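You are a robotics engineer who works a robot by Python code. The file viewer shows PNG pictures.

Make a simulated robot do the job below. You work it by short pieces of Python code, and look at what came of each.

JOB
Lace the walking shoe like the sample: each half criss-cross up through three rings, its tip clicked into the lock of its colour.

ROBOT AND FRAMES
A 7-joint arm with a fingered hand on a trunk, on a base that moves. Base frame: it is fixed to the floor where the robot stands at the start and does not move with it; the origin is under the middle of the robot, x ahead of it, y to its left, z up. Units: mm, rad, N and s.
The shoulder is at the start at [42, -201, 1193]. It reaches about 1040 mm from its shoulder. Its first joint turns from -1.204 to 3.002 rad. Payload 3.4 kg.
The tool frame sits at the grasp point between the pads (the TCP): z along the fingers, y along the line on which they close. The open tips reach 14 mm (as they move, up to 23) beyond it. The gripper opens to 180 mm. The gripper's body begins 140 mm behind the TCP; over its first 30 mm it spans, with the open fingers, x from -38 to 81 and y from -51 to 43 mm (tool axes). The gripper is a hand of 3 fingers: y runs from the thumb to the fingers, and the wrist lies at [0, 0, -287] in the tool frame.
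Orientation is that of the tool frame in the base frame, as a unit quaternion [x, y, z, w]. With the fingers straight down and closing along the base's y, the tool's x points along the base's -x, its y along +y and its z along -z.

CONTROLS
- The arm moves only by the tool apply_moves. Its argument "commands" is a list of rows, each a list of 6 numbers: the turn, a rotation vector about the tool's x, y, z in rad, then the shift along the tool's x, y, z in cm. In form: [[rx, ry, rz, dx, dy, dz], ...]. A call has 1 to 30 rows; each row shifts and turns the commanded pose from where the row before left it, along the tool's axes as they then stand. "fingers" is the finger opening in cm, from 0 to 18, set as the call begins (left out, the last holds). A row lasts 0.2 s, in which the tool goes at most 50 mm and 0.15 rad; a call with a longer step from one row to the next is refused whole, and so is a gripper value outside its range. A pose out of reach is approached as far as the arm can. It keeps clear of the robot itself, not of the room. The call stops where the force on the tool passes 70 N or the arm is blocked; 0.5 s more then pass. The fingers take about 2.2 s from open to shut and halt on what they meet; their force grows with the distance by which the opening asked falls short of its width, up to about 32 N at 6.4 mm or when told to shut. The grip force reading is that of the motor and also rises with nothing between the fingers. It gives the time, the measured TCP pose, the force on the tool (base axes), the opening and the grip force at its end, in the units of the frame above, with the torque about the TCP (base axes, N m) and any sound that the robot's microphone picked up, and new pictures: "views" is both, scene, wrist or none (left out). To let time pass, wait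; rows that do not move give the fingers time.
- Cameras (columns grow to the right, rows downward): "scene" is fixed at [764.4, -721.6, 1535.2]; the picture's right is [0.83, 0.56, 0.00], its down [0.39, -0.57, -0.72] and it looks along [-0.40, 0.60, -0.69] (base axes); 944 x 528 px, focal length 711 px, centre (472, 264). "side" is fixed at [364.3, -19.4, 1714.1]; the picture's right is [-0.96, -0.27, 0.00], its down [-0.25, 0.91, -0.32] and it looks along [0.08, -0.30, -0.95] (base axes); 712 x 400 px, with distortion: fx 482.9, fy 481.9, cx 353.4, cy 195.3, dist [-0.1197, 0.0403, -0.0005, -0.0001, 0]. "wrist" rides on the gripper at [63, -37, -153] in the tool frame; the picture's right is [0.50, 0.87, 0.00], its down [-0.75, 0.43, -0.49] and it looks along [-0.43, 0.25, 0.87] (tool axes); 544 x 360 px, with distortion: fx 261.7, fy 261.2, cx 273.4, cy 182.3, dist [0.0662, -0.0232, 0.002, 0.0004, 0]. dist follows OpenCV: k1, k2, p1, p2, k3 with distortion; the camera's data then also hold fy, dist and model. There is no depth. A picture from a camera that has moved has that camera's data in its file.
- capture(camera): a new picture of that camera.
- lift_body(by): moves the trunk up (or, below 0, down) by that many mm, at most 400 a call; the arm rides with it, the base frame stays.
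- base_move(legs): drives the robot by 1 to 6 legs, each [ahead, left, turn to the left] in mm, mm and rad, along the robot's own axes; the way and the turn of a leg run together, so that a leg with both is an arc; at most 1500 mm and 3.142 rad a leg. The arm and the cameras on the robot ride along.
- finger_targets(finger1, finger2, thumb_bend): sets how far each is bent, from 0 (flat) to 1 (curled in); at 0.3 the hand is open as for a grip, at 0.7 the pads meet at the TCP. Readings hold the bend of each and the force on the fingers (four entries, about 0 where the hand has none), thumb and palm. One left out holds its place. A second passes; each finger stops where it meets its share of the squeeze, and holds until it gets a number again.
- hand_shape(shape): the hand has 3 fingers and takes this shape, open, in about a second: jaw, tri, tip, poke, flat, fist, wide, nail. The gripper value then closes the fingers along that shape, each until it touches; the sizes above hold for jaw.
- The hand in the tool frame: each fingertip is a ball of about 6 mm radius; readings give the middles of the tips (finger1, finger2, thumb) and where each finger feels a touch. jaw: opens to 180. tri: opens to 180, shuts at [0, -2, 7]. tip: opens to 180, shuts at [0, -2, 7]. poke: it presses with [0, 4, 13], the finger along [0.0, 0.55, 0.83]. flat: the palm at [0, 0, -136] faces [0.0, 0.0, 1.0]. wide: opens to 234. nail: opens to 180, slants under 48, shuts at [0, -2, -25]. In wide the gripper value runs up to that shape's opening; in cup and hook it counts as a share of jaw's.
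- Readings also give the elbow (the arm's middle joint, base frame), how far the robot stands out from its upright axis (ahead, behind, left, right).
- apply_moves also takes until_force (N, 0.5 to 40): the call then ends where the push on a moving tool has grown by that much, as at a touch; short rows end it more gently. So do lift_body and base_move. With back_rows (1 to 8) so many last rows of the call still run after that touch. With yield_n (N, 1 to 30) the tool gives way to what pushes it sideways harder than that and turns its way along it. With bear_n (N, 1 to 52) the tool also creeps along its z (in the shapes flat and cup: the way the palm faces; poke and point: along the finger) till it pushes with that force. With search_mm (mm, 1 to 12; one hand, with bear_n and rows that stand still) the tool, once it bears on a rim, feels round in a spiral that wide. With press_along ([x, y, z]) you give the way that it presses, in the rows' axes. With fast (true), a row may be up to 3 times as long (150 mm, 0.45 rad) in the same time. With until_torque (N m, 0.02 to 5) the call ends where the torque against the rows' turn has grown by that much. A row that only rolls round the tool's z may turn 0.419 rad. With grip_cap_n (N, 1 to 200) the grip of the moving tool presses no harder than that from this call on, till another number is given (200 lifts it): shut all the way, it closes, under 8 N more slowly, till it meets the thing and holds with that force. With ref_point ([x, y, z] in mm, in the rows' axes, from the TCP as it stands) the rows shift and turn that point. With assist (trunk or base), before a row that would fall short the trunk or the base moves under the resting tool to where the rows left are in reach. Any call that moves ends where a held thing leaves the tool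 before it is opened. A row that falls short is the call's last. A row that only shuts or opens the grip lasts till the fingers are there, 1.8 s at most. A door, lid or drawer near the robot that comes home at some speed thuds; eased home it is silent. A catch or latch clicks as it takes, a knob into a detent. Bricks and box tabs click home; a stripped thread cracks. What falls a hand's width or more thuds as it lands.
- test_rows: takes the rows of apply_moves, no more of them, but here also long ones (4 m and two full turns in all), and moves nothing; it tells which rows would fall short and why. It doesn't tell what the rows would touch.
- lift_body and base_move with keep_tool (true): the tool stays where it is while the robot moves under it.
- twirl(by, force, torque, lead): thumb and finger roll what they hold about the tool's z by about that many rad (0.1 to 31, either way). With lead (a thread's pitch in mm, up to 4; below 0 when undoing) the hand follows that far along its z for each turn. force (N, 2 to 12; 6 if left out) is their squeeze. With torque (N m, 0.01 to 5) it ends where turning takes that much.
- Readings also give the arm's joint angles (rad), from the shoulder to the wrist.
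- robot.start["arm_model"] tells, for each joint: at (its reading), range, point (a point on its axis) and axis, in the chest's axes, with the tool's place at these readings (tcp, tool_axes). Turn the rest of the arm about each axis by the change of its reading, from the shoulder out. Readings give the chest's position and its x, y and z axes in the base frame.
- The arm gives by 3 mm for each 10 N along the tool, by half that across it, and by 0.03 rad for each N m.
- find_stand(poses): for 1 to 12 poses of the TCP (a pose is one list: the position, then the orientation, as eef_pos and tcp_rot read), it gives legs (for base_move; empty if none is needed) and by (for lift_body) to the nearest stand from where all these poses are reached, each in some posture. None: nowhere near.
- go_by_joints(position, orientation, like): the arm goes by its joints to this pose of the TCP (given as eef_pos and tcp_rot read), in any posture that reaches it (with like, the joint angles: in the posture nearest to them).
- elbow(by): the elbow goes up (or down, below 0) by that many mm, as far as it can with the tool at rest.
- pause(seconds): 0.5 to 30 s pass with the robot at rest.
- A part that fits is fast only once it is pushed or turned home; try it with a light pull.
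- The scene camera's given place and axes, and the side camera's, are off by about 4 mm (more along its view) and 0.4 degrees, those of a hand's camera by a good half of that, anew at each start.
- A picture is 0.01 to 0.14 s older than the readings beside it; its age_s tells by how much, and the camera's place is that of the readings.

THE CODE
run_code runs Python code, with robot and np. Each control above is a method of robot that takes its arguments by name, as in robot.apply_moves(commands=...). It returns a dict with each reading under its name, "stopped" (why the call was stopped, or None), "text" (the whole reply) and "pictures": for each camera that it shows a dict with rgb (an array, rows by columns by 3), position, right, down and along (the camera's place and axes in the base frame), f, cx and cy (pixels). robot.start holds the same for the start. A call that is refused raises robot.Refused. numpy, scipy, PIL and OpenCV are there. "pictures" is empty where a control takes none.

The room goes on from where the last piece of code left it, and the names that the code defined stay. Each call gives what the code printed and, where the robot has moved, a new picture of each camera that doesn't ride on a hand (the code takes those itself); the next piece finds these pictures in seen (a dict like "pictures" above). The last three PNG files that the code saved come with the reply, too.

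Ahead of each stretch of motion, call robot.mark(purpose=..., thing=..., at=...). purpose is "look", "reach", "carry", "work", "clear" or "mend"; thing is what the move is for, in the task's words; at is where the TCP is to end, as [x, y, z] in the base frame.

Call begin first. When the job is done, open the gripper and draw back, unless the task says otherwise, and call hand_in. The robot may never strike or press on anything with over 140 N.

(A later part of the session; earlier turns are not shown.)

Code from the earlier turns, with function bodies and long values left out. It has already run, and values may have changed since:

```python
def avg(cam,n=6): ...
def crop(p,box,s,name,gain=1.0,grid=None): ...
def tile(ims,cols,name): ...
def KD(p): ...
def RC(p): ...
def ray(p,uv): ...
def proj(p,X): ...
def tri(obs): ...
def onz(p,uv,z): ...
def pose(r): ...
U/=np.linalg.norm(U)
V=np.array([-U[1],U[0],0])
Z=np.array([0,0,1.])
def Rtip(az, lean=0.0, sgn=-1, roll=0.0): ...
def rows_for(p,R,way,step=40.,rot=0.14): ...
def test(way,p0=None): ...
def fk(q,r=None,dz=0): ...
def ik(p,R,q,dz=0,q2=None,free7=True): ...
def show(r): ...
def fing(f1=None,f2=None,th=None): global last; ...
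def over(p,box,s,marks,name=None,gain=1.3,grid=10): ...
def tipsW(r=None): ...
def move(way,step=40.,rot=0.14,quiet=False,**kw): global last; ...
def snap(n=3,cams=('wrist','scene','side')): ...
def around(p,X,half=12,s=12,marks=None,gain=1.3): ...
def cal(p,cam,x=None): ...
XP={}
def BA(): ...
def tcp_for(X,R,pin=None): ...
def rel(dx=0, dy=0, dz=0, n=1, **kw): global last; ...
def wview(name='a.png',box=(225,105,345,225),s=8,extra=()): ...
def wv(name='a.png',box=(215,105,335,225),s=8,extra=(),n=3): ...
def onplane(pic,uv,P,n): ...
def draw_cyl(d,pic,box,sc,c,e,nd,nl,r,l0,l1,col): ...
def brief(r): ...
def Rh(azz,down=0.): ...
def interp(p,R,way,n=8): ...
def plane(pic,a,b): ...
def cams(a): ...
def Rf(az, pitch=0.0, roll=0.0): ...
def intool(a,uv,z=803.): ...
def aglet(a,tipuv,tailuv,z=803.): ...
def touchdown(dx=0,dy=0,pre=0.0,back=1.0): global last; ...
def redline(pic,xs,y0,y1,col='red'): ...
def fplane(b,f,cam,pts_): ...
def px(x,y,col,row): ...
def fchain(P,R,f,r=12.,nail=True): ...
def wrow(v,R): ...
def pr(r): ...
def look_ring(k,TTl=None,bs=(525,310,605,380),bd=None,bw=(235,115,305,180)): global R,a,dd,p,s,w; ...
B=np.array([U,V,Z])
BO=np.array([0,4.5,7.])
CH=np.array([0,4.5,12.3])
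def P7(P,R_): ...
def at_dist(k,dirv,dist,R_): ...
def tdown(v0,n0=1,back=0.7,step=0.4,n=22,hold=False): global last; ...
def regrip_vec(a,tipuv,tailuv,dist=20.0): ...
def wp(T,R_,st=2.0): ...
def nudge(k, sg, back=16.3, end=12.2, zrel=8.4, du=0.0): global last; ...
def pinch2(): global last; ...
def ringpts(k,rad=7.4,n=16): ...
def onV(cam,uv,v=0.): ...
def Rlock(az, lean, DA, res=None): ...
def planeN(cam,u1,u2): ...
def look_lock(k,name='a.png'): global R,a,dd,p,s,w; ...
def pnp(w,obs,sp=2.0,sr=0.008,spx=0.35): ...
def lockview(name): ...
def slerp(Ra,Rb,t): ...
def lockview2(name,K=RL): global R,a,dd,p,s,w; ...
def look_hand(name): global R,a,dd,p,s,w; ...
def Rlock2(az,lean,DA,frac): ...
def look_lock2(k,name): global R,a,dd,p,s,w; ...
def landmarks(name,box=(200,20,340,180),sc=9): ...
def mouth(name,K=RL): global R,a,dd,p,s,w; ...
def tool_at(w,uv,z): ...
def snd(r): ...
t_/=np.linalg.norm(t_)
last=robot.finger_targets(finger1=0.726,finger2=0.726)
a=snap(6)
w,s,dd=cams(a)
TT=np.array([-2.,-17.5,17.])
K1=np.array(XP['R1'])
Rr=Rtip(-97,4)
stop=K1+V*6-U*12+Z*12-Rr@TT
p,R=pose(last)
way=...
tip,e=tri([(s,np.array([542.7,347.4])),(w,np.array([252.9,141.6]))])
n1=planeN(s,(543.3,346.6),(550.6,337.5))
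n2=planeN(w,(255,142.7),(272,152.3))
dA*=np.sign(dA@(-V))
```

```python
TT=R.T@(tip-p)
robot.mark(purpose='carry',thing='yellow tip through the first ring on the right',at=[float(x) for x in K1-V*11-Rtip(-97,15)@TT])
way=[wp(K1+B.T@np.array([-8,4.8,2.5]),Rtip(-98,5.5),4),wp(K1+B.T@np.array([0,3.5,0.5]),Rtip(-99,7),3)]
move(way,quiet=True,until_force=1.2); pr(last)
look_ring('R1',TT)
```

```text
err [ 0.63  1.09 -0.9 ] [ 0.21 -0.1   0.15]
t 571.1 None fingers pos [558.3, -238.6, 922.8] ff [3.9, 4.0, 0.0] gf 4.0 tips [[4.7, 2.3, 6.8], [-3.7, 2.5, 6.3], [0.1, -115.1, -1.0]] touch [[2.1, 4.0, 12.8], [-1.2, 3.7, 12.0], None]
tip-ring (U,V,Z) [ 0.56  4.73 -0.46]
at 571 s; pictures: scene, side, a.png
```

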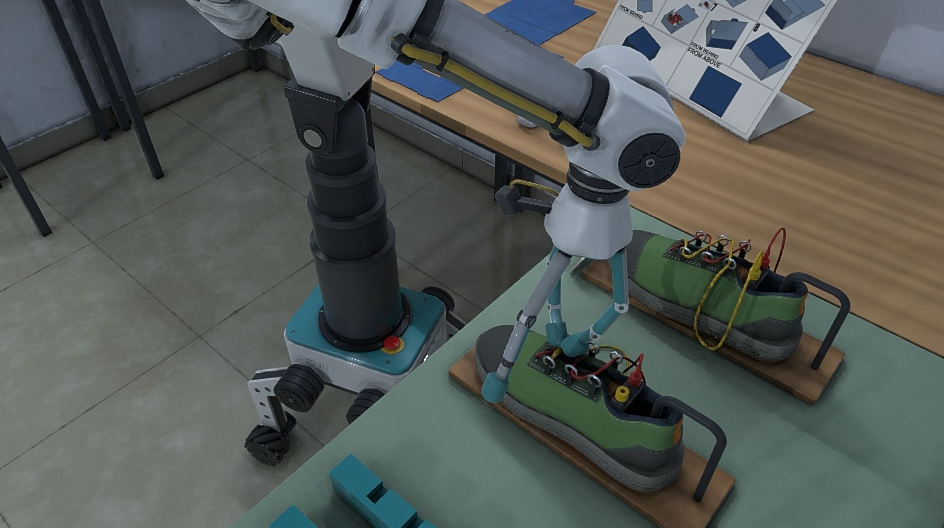

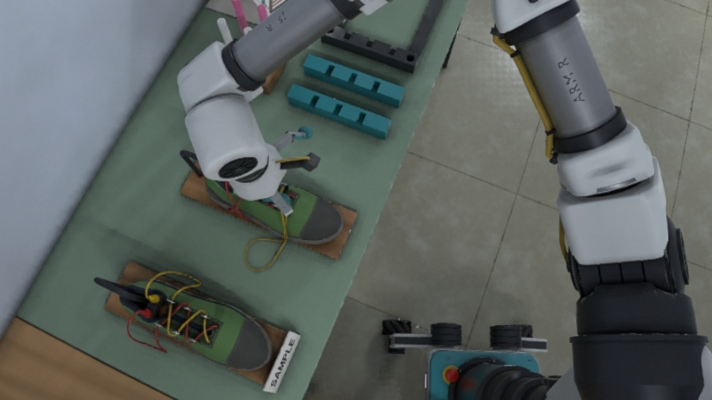

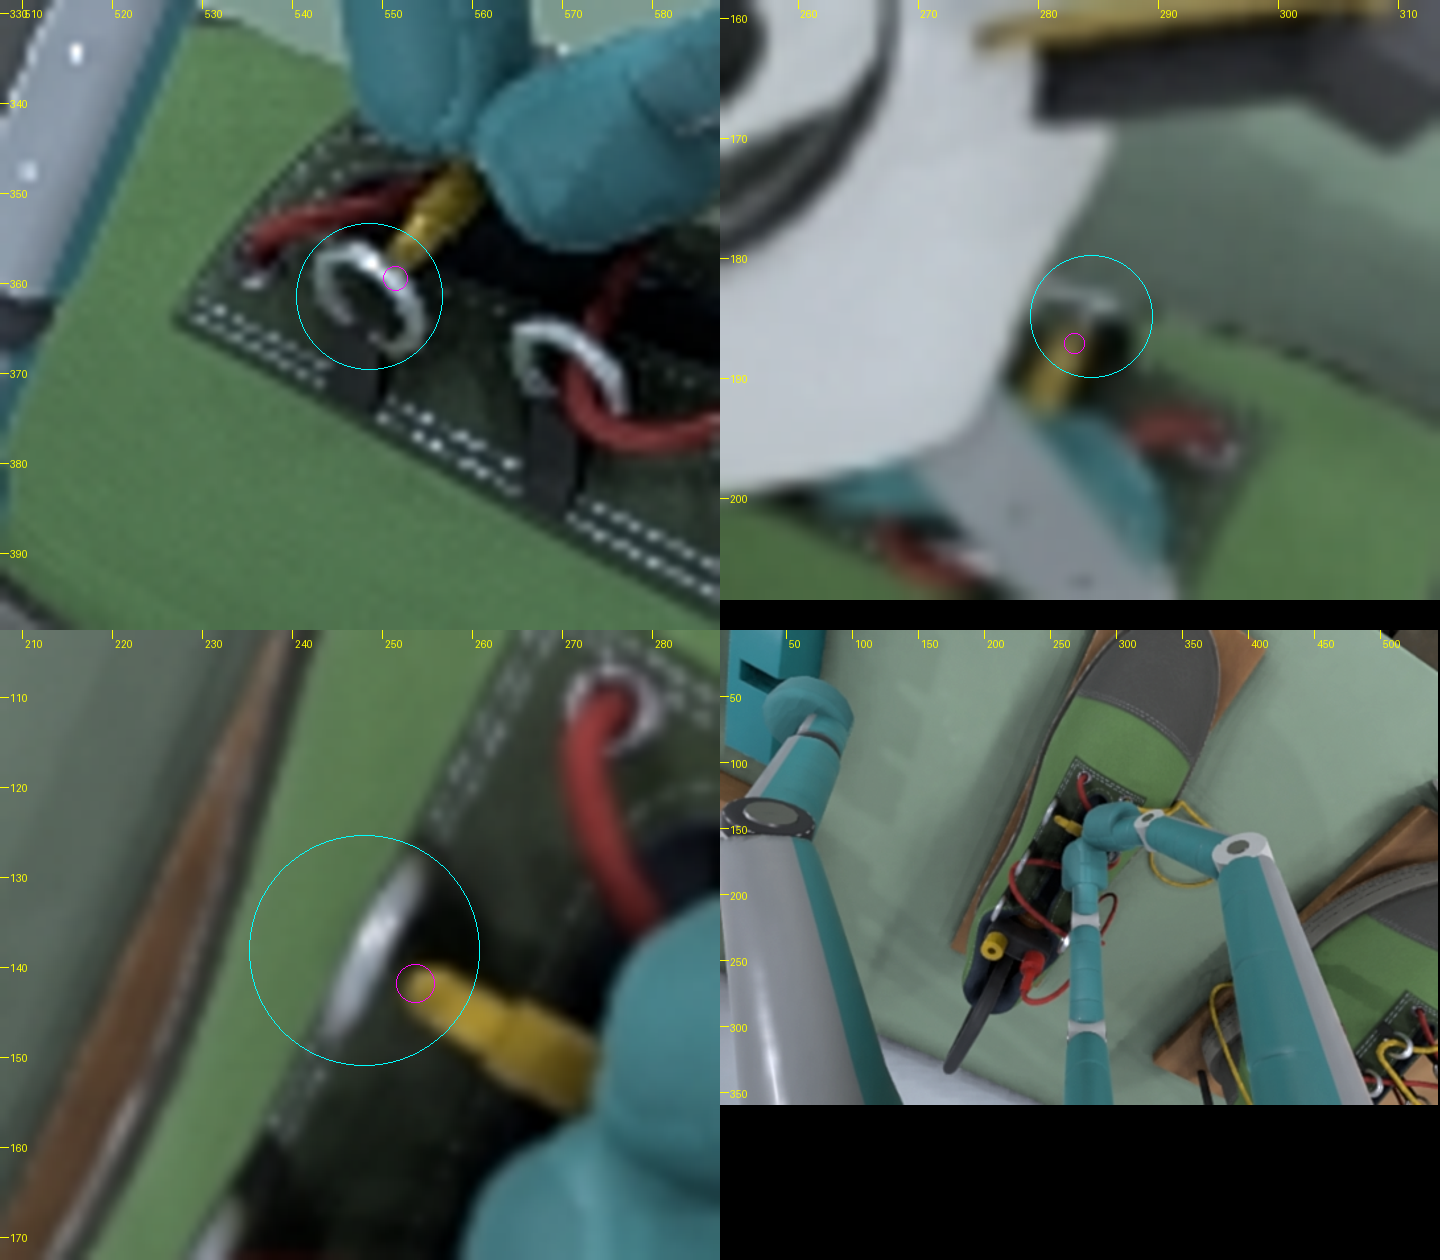

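```python
way=[wp(K1+B.T@np.array([0,-3,0.2]),Rtip(-99,10),2),wp(K1+B.T@np.array([0,-9,0.2]),Rtip(-99,13),1.6),wp(K1+B.T@np.array([0,-14.5,0.3]),Rtip(-99,15),1.0)]
move(way,quiet=True,until_force=1.2); pr(last)
look_ring('R1',TT); print('tcp rel',B@(p-K1))
```

```text
err [1.29 8.74 3.09] [ 1.95 -0.33 -0.24]
t 573.5 stopped in row 10: the force on the tool changed by as much as was asked; the commanded pose now lies on the row's line, as far along as the tool got fingers pos [557.1, -246.6, 924.0] ff [4.3, 3.9, 0.0] gf 4.0 tips [[4.5, 2.9, 7.6], [-4.0, 2.7, 7.0], [0.1, -115.1, -1.0]] touch [[2.6, 4.2, 13.8], [-1.2, 4.7, 11.7], None]
tip-ring (U,V,Z) [ 0.15 -5.15  2.72]
tcp rel [-0.13 13.97 18.11]
at 574 s; pictures: scene, side, a.png
```

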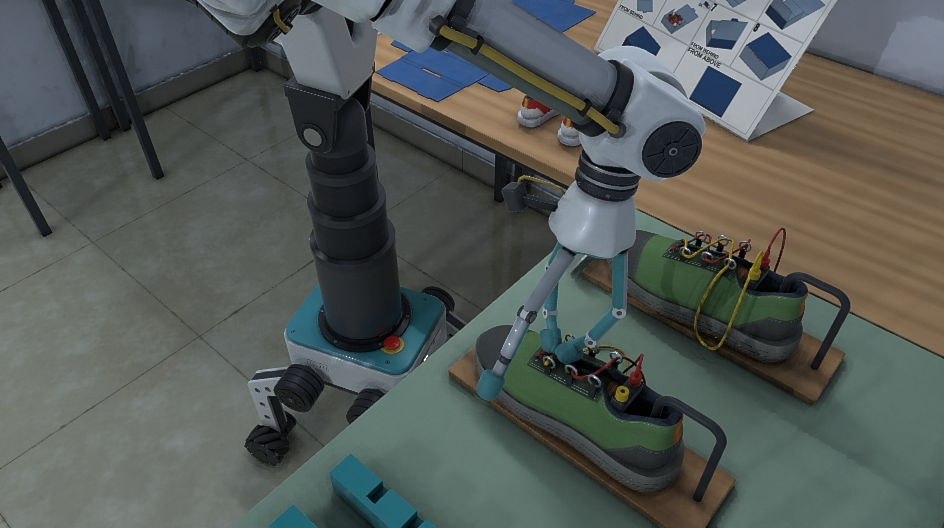

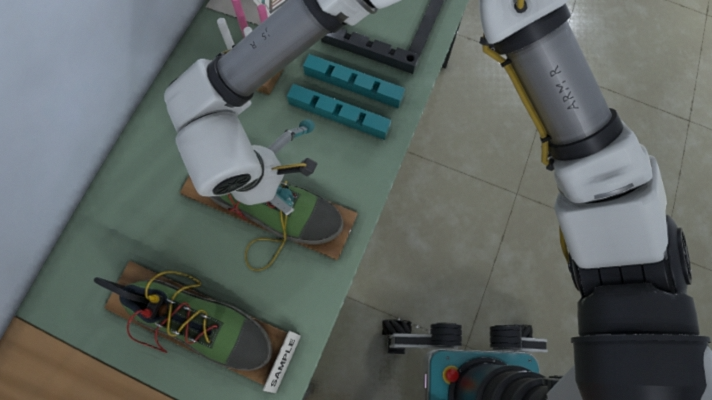

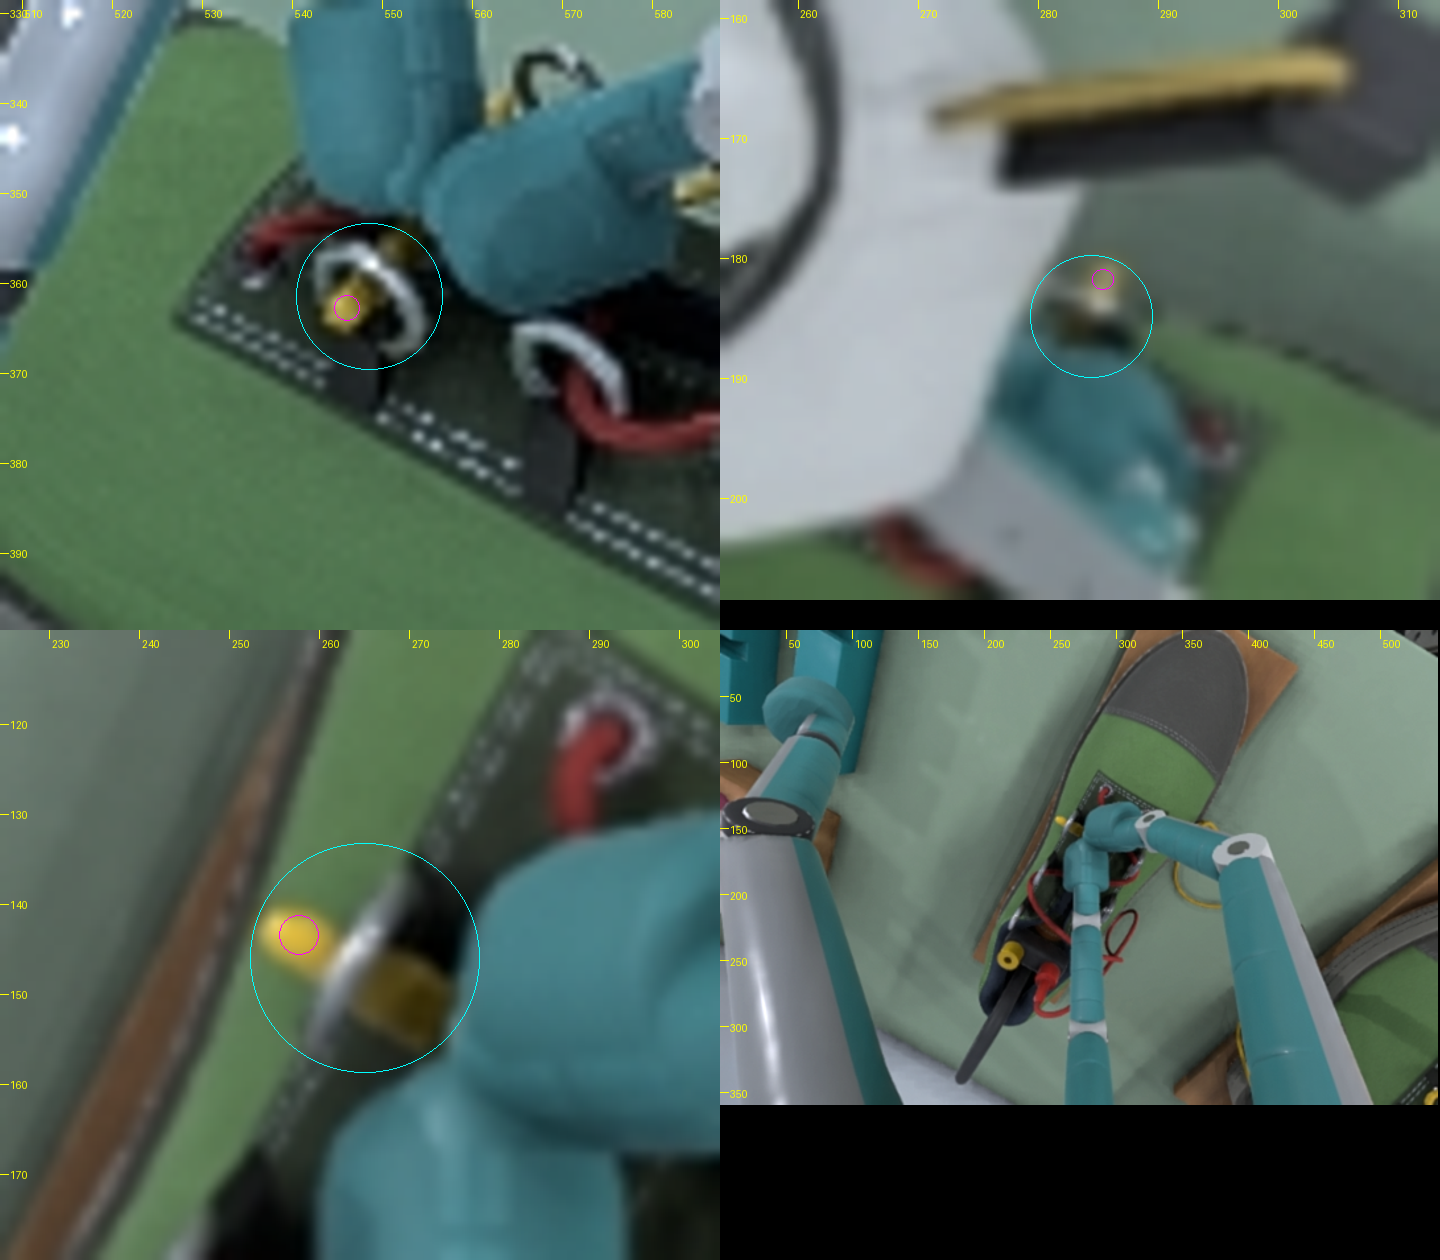

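```python
print(last['text'][:700])
tile([crop(a['scene'],(528,338,572,372),21,None,2.0,5),crop(a['wrist'],(245,110,310,170),12,None,1.6,5)],2,'y8.png')
tip,e=tri([(s,np.array([544.2,364.8])),(w,np.array([253.6,141.4]))]); print('tip-ring',B@(tip-K1),e,'TT',R.T@(tip-p))
```

```text
clock: 573.5
eef_pos: [557.1, -246.6, 924.0]
tcp_rot: [0.08, 0.99, -0.113, -0.009]
force: [0.1, 1.1, -0.2]
ft_torque: [0.0, -0.01, -0.01]
grip_width: 103.7
gripper_force: 4.0
shape: fingers
bend: [0.7, 0.71, 0.16]
finger forces: [4.3, 3.9, 0.0, 0.1, 0.1, 0.1]
fingertips: [[4.5, 2.9, 7.6], [-4.0, 2.7, 7.0], [0.1, -115.1, -1.0]]
touch: [[2.6, 4.2, 13.8], [-1.2, 4.7, 11.7], -]
joint angles: [-0.637, 2.388, 0.319, 1.745, -1.157, 1.168, 2.459]
elbow: [341.5, -388.8, 1390.8]
joints allow a turn about the tool's z of: [0.524, -5.411]
trunk travel left (down, up): [-302.0, 240.0]
robot x, y, heading: [-1.7, 2.5, 0.218]
stands out: [603.0, 290.0, 270.0, 547.0]
chest position: [24.1, -0.5, 1197.1]
che
tip-ring [ 0.37 -8.48  2.45] [array([ 0.16, -0.02]), array([-0.06, -0.25])] TT [ -1.35 -18.3   20.3 ]
at 574 s; pictures: y8.png
```

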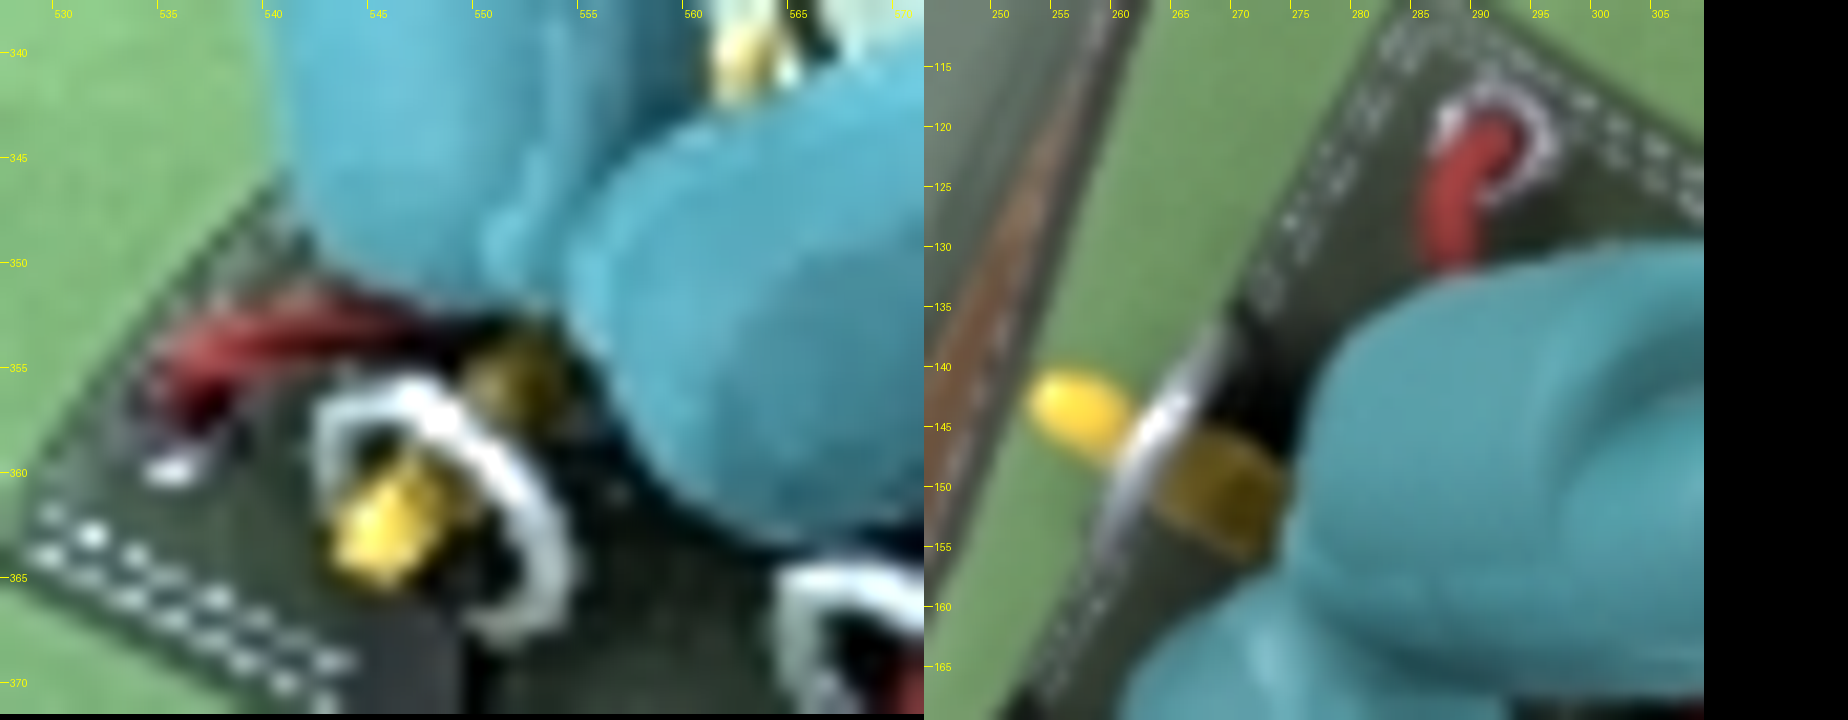

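```python
TT=R.T@(tip-p)
way=[wp(K1+B.T@np.array([0.2,-8.0,0.6]),Rtip(-99,13),1.0),wp(K1+B.T@np.array([0,-15.5,0.3]),Rtip(-99,15),1.0)]
move(way,quiet=True,until_force=1.3); pr(last); print(last['force'])
a=snap(6); w,s,dd=cams(a); p,R=pose(last); print('tcp rel',B@(p-K1))
def ringzoom(k,name):
    K_=np.array(XP[k]); us=proj(s,K_).astype(int); uw=proj(w,K_).astype(int)
    tile([over(s,(us[0]-22,us[1]-20,us[0]+22,us[1]+20),20,[(K_,0.3,(0,255,255))],None,1.9,5),over(w,(uw[0]-34,uw[1]-30,uw[0]+34,uw[1]+30),13.3,[(K_,0.3,(0,255,255))],None,1.5,5)],2,name)
ringzoom('R1','y9.png')
```

```text
err [ 0.73 -1.5  -0.26] [-0.2   0.24  0.18]
t 575.9 None fingers pos [556.6, -254.5, 920.8] ff [3.9, 3.9, 0.0] gf 3.9 tips [[4.5, 2.9, 7.6], [-4.0, 2.7, 7.0], [0.1, -115.1, -1.0]] touch [[2.0, 5.0, 13.1], [-0.7, 5.5, 12.5], None]
[0.4, 0.1, 0.7]
tcp rel [ 0.34  6.06 14.91]
at 576 s; pictures: scene, side, y9.png
```

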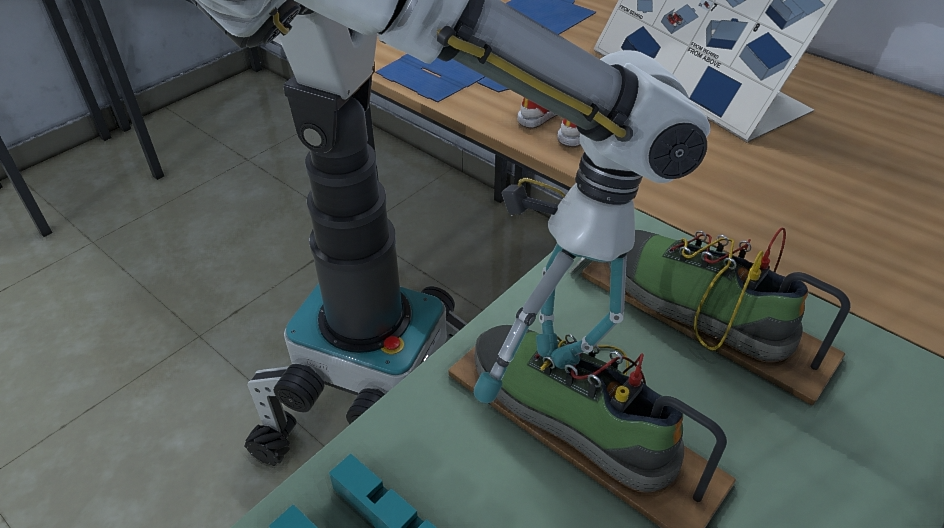

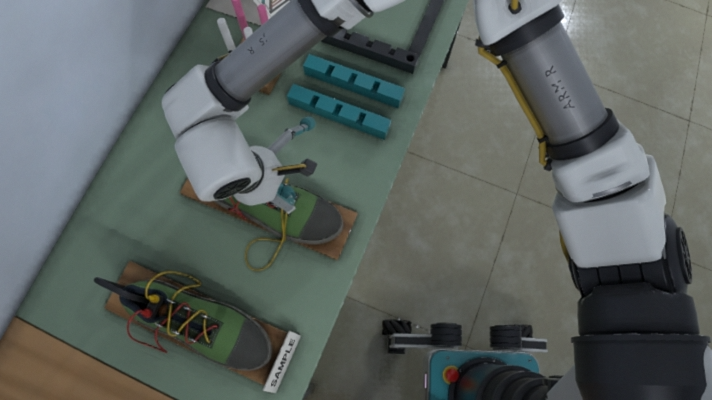

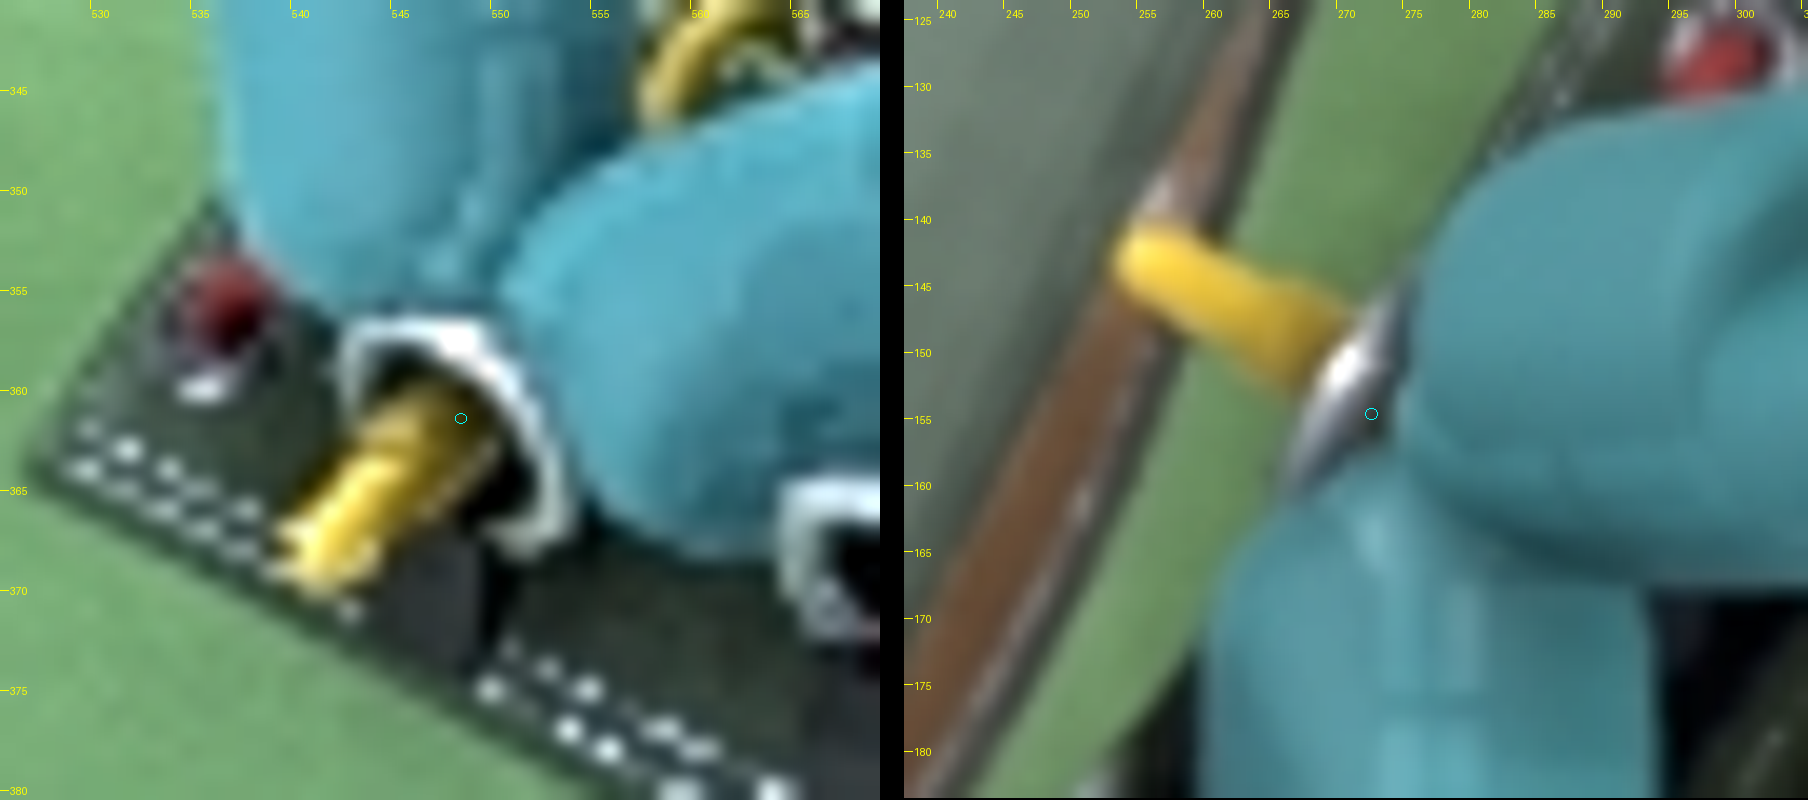

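```python
p,R=pose(last)
last=robot.apply_moves(commands=[wrow(-V*0.5-Z*0.2,R)]*5,until_force=1.0); pr(last); print(last['force'])
a=snap(6); w,s,dd=cams(a); p,R=pose(last); print('tcp rel',B@(p-K1))
ringzoom('R1','y10.png')
```

```text
t 577.5 stopped in row 5: the force on the tool changed by as much as was asked; the commanded pose now lies on the row's line, as far along as the tool got fingers pos [554.8, -255.9, 920.0] ff [5.1, 5.2, 0.1] gf 4.8 tips [[4.5, 2.9, 7.6], [-4.0, 2.7, 7.0], [0.1, -115.1, -1.0]] touch [[2.8, 4.0, 12.0], [-1.8, 4.5, 12.4], None]
[0.4, 1.1, 0.0]
tcp rel [-1.27  4.45 14.11]
at 577 s; pictures: scene, side, y10.png
```

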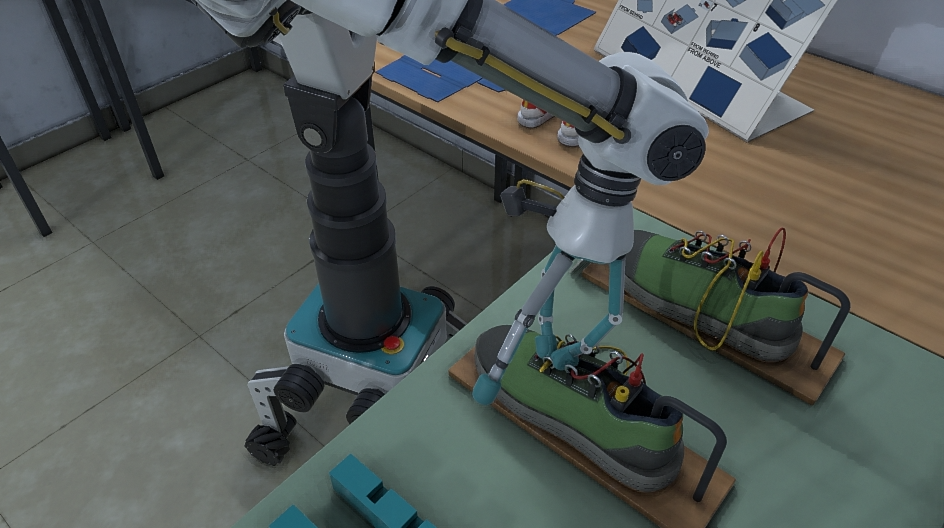

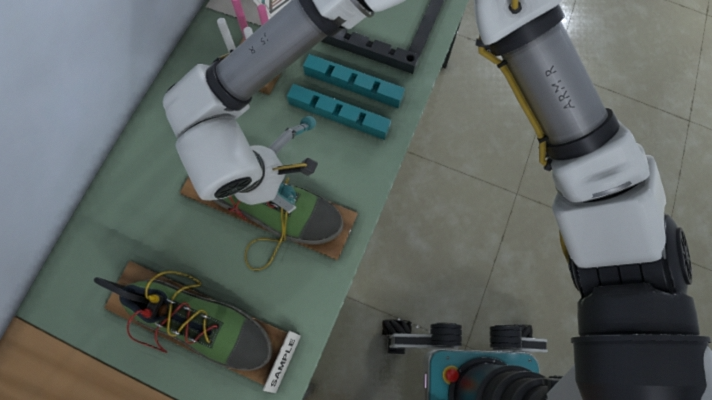

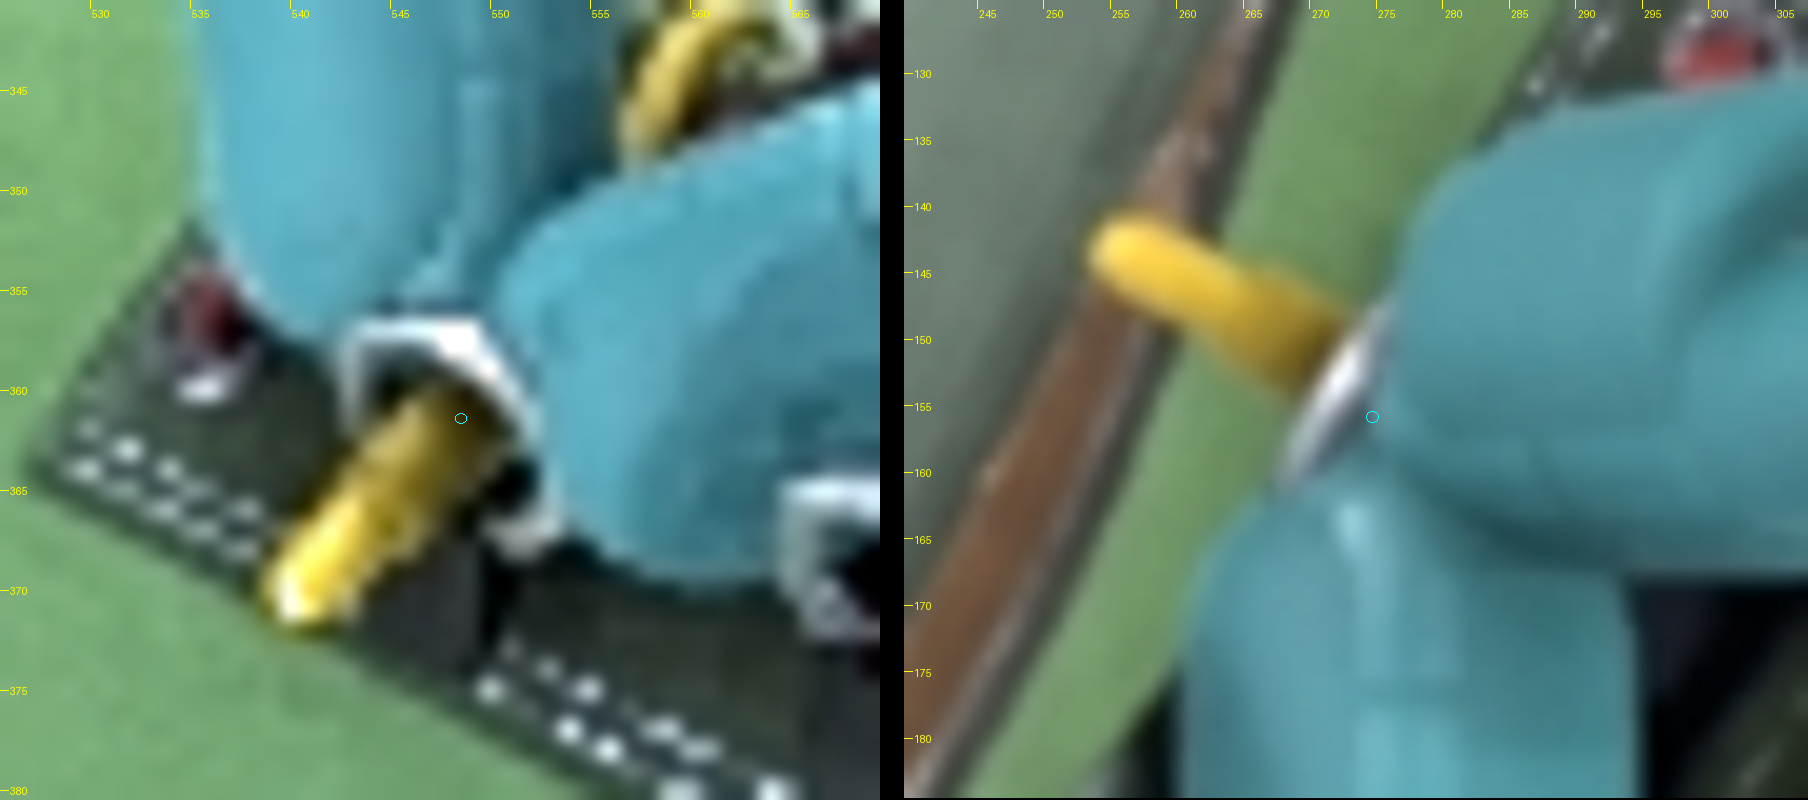

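```python
last=robot.finger_targets(finger1=0.688,finger2=0.688); pr(last); print(last['force'])
a=snap(6); w,s,dd=cams(a); p,R=pose(last); print('tcp rel',B@(p-K1))
ringzoom('R1','y11.png')
```

```text
t 578.4 None fingers pos [554.4, -255.9, 920.3] ff [0.0, 0.0, 0.0] gf 0.1 tips [[9.0, 4.9, 6.9], [-7.4, 4.8, 7.7], [0.1, -115.1, -1.0]] touch None
[-0.7, 0.1, -0.8]
tcp rel [-1.67  4.4  14.41]
at 578 s; pictures: scene, side, y11.png
```

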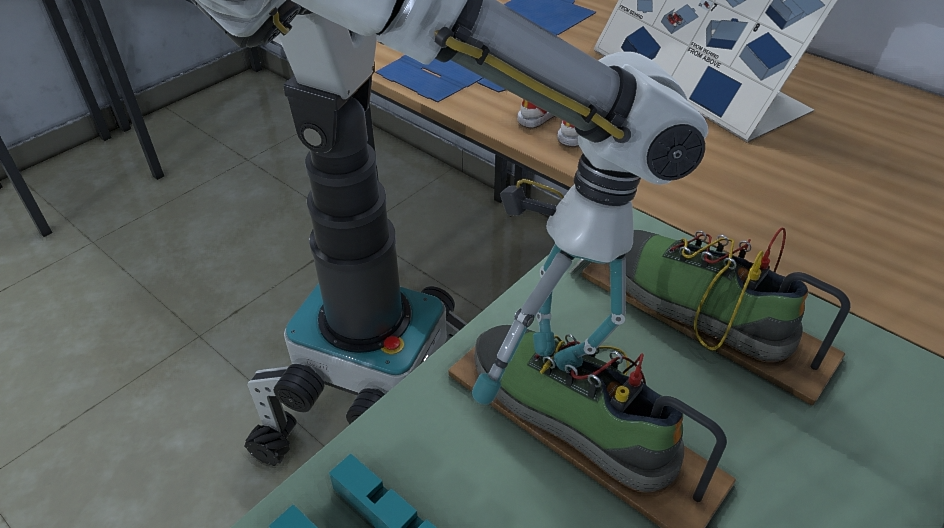

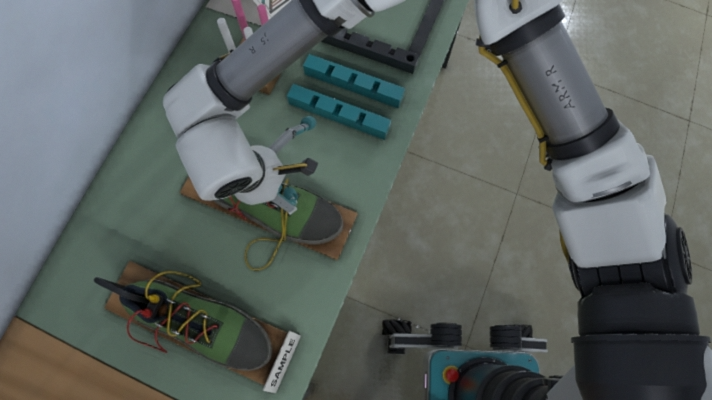

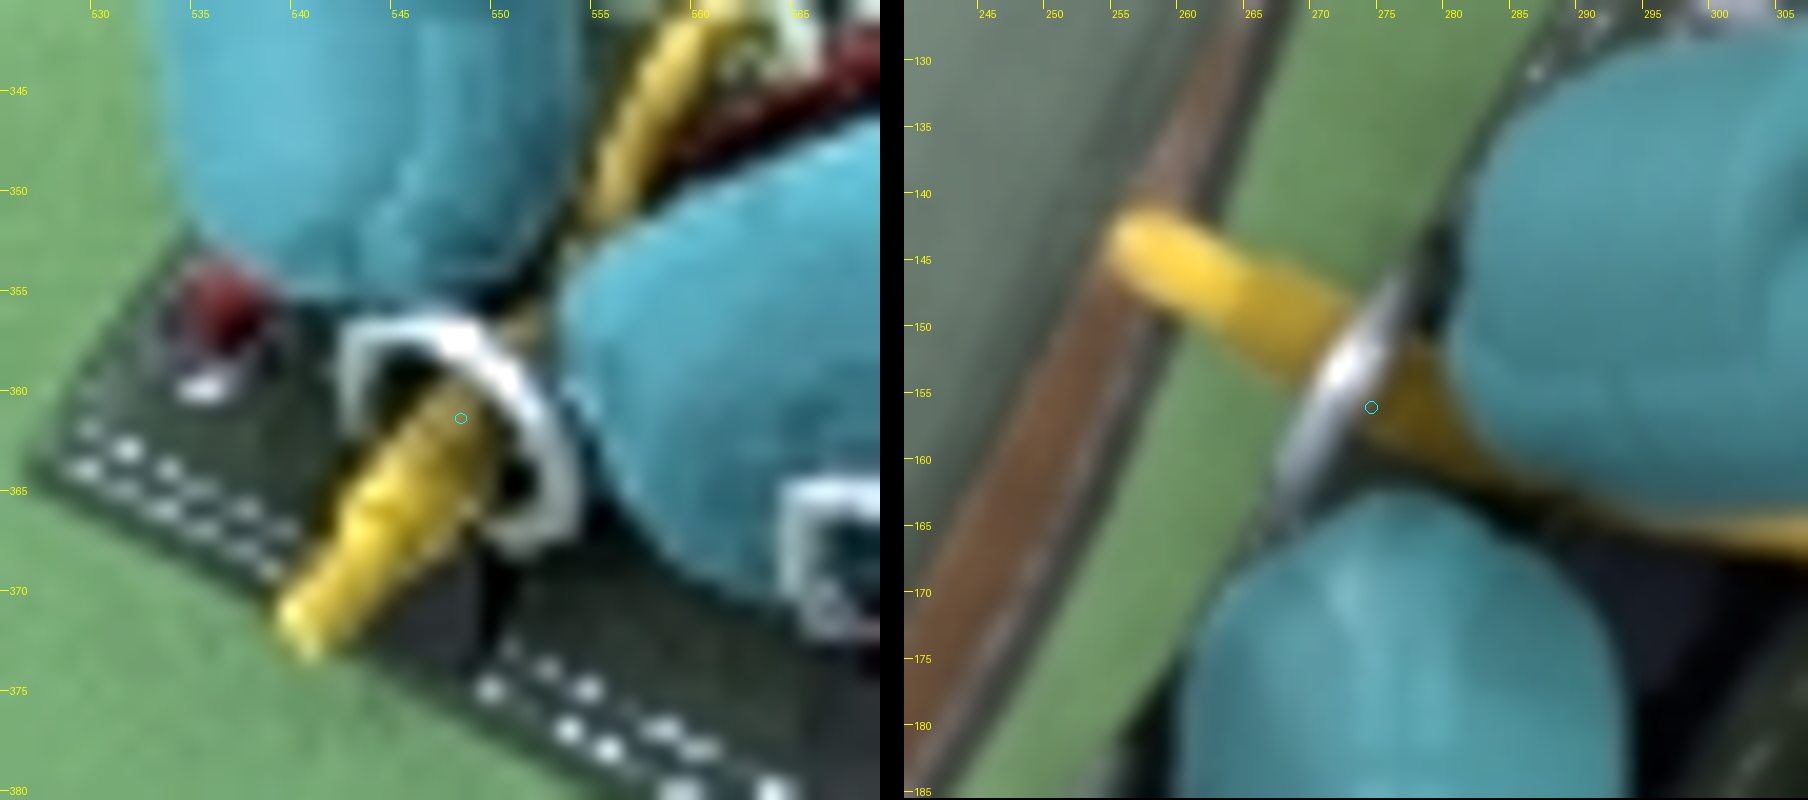

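```python
tip,e=tri([(s,np.array([540.2,372.8])),(w,np.array([255.2,142.7]))]); print('tip-ring',B@(tip-K1),e)
Ro=Rtip(-100,-18)
Pb=K1+B.T@np.array([0,-9.5,12.5])
robot.mark(purpose='reach',thing='yellow tip outside the first ring on the right',at=[float(x) for x in Pb-Z*11-Ro@BO])
way=[(p+Z*10+V*1.5,R,5),(p+Z*20+V*0,Rtip(-99,8),6),(K1+B.T@np.array([0,-6,24])-Rtip(-100,-8)@BO,Rtip(-100,-8),8),(Pb-Ro@BO,Ro,6)]
move(way,quiet=True); pr(last)
last=robot.finger_targets(finger1=0.68,finger2=0.68); pr(last)
a=snap(6); w,s,dd=cams(a); p,R=pose(last); print('BO rel',B@(p+R@BO-K1))
ringzoom('R1','y12.png')
```

```text
tip-ring [  0.75 -16.64  -3.71] [array([-0.46,  0.06]), array([0.16, 0.7 ])]
  err [ 1.77  0.75 -0.66] [-0.22 -0.14 -0.02]
t 581.2 None fingers pos [555.0, -275.5, 923.0] ff [0.1, 0.0, 0.1] gf 0.0 tips [[9.0, 4.9, 6.9], [-10.3, 6.1, 7.0], [0.1, -115.1, -1.0]] touch None
t 582.1 None fingers pos [554.7, -275.6, 922.8] ff [0.1, 0.1, 0.0] gf 0.1 tips [[9.0, 4.9, 6.9], [-10.3, 6.1, 7.0], [0.1, -115.1, -1.0]] touch None
BO rel [ 1.39 -8.7  11.62]
at 582 s; pictures: scene, side, y12.png
```

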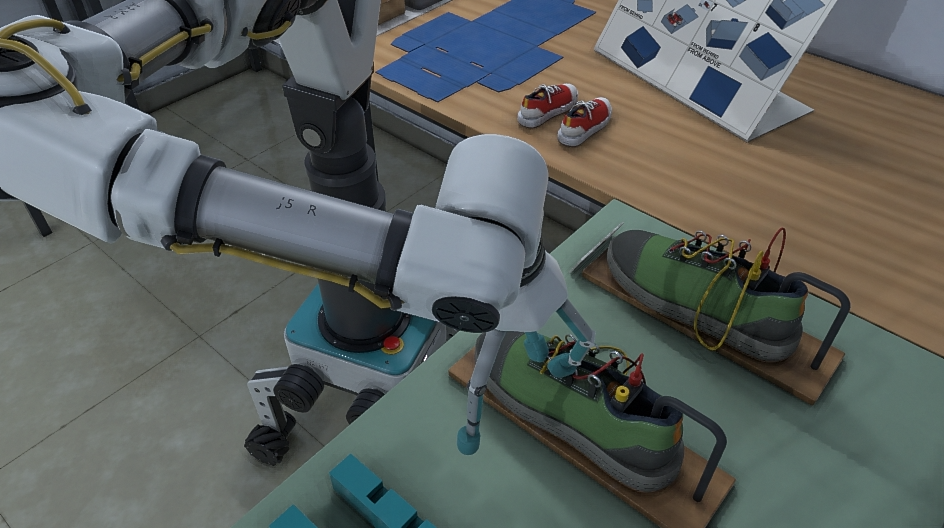

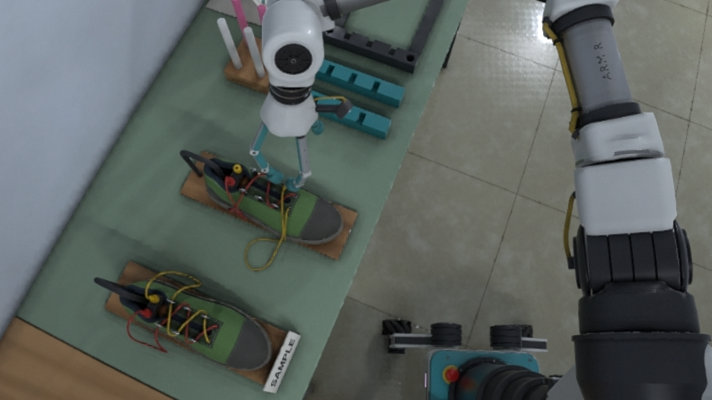

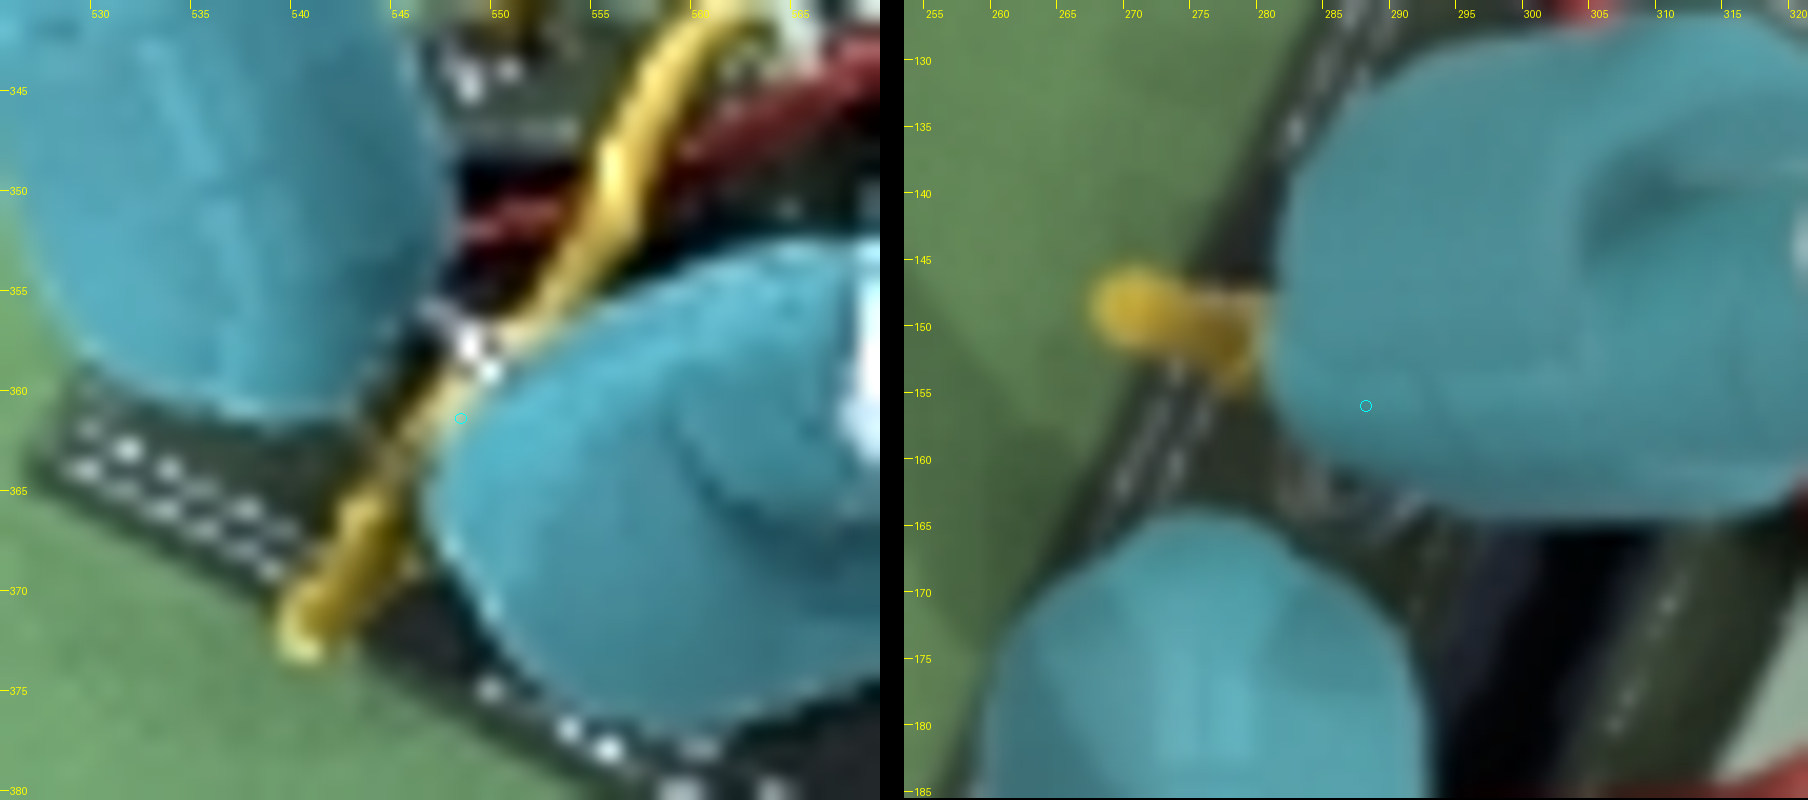

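```python
tip,e=tri([(s,np.array([540.2,372.8])),(w,np.array([267.8,148.3]))]); print('tip-ring',B@(tip-K1),e,'tool',R.T@(tip-p))
print('ring in tool',R.T@(K1-p))
c=B@(tip-K1)
tgt=K1+B.T@np.array([c[0]*0.5,-8.0,-3.4])
dv=tgt-(p+R@CH); print(B@dv)
n=8
last=robot.apply_moves(commands=[wrow(dv/n,R)]*n+[wrow(-Z*0.01,R)],until_force=1.0); pr(last); print(last['force'])
a=snap(6); w,s,dd=cams(a); p,R=pose(last); print('CH rel',B@(p+R@CH-K1))
ringzoom('R1','y13.png')
```

```text
tip-ring [  0.95 -15.76  -4.01] [array([ 0.15, -0.17]), array([-0.27, -0.21])] tool [ 0.08 -7.01 19.72]
ring in tool [ 1.86  9.15 20.69]
[-1.01 -0.92 -9.97]
t 584.1 None fingers pos [553.3, -277.7, 912.7] ff [0.0, 0.0, 0.0] gf 0.0 tips [[9.0, 4.9, 6.9], [-10.3, 6.1, 7.0], [0.1, -115.1, -1.0]] touch None
[-0.2, -0.5, 0.8]
CH rel [ 0.35 -9.33 -3.53]
at 584 s; pictures: scene, side, y13.png
```

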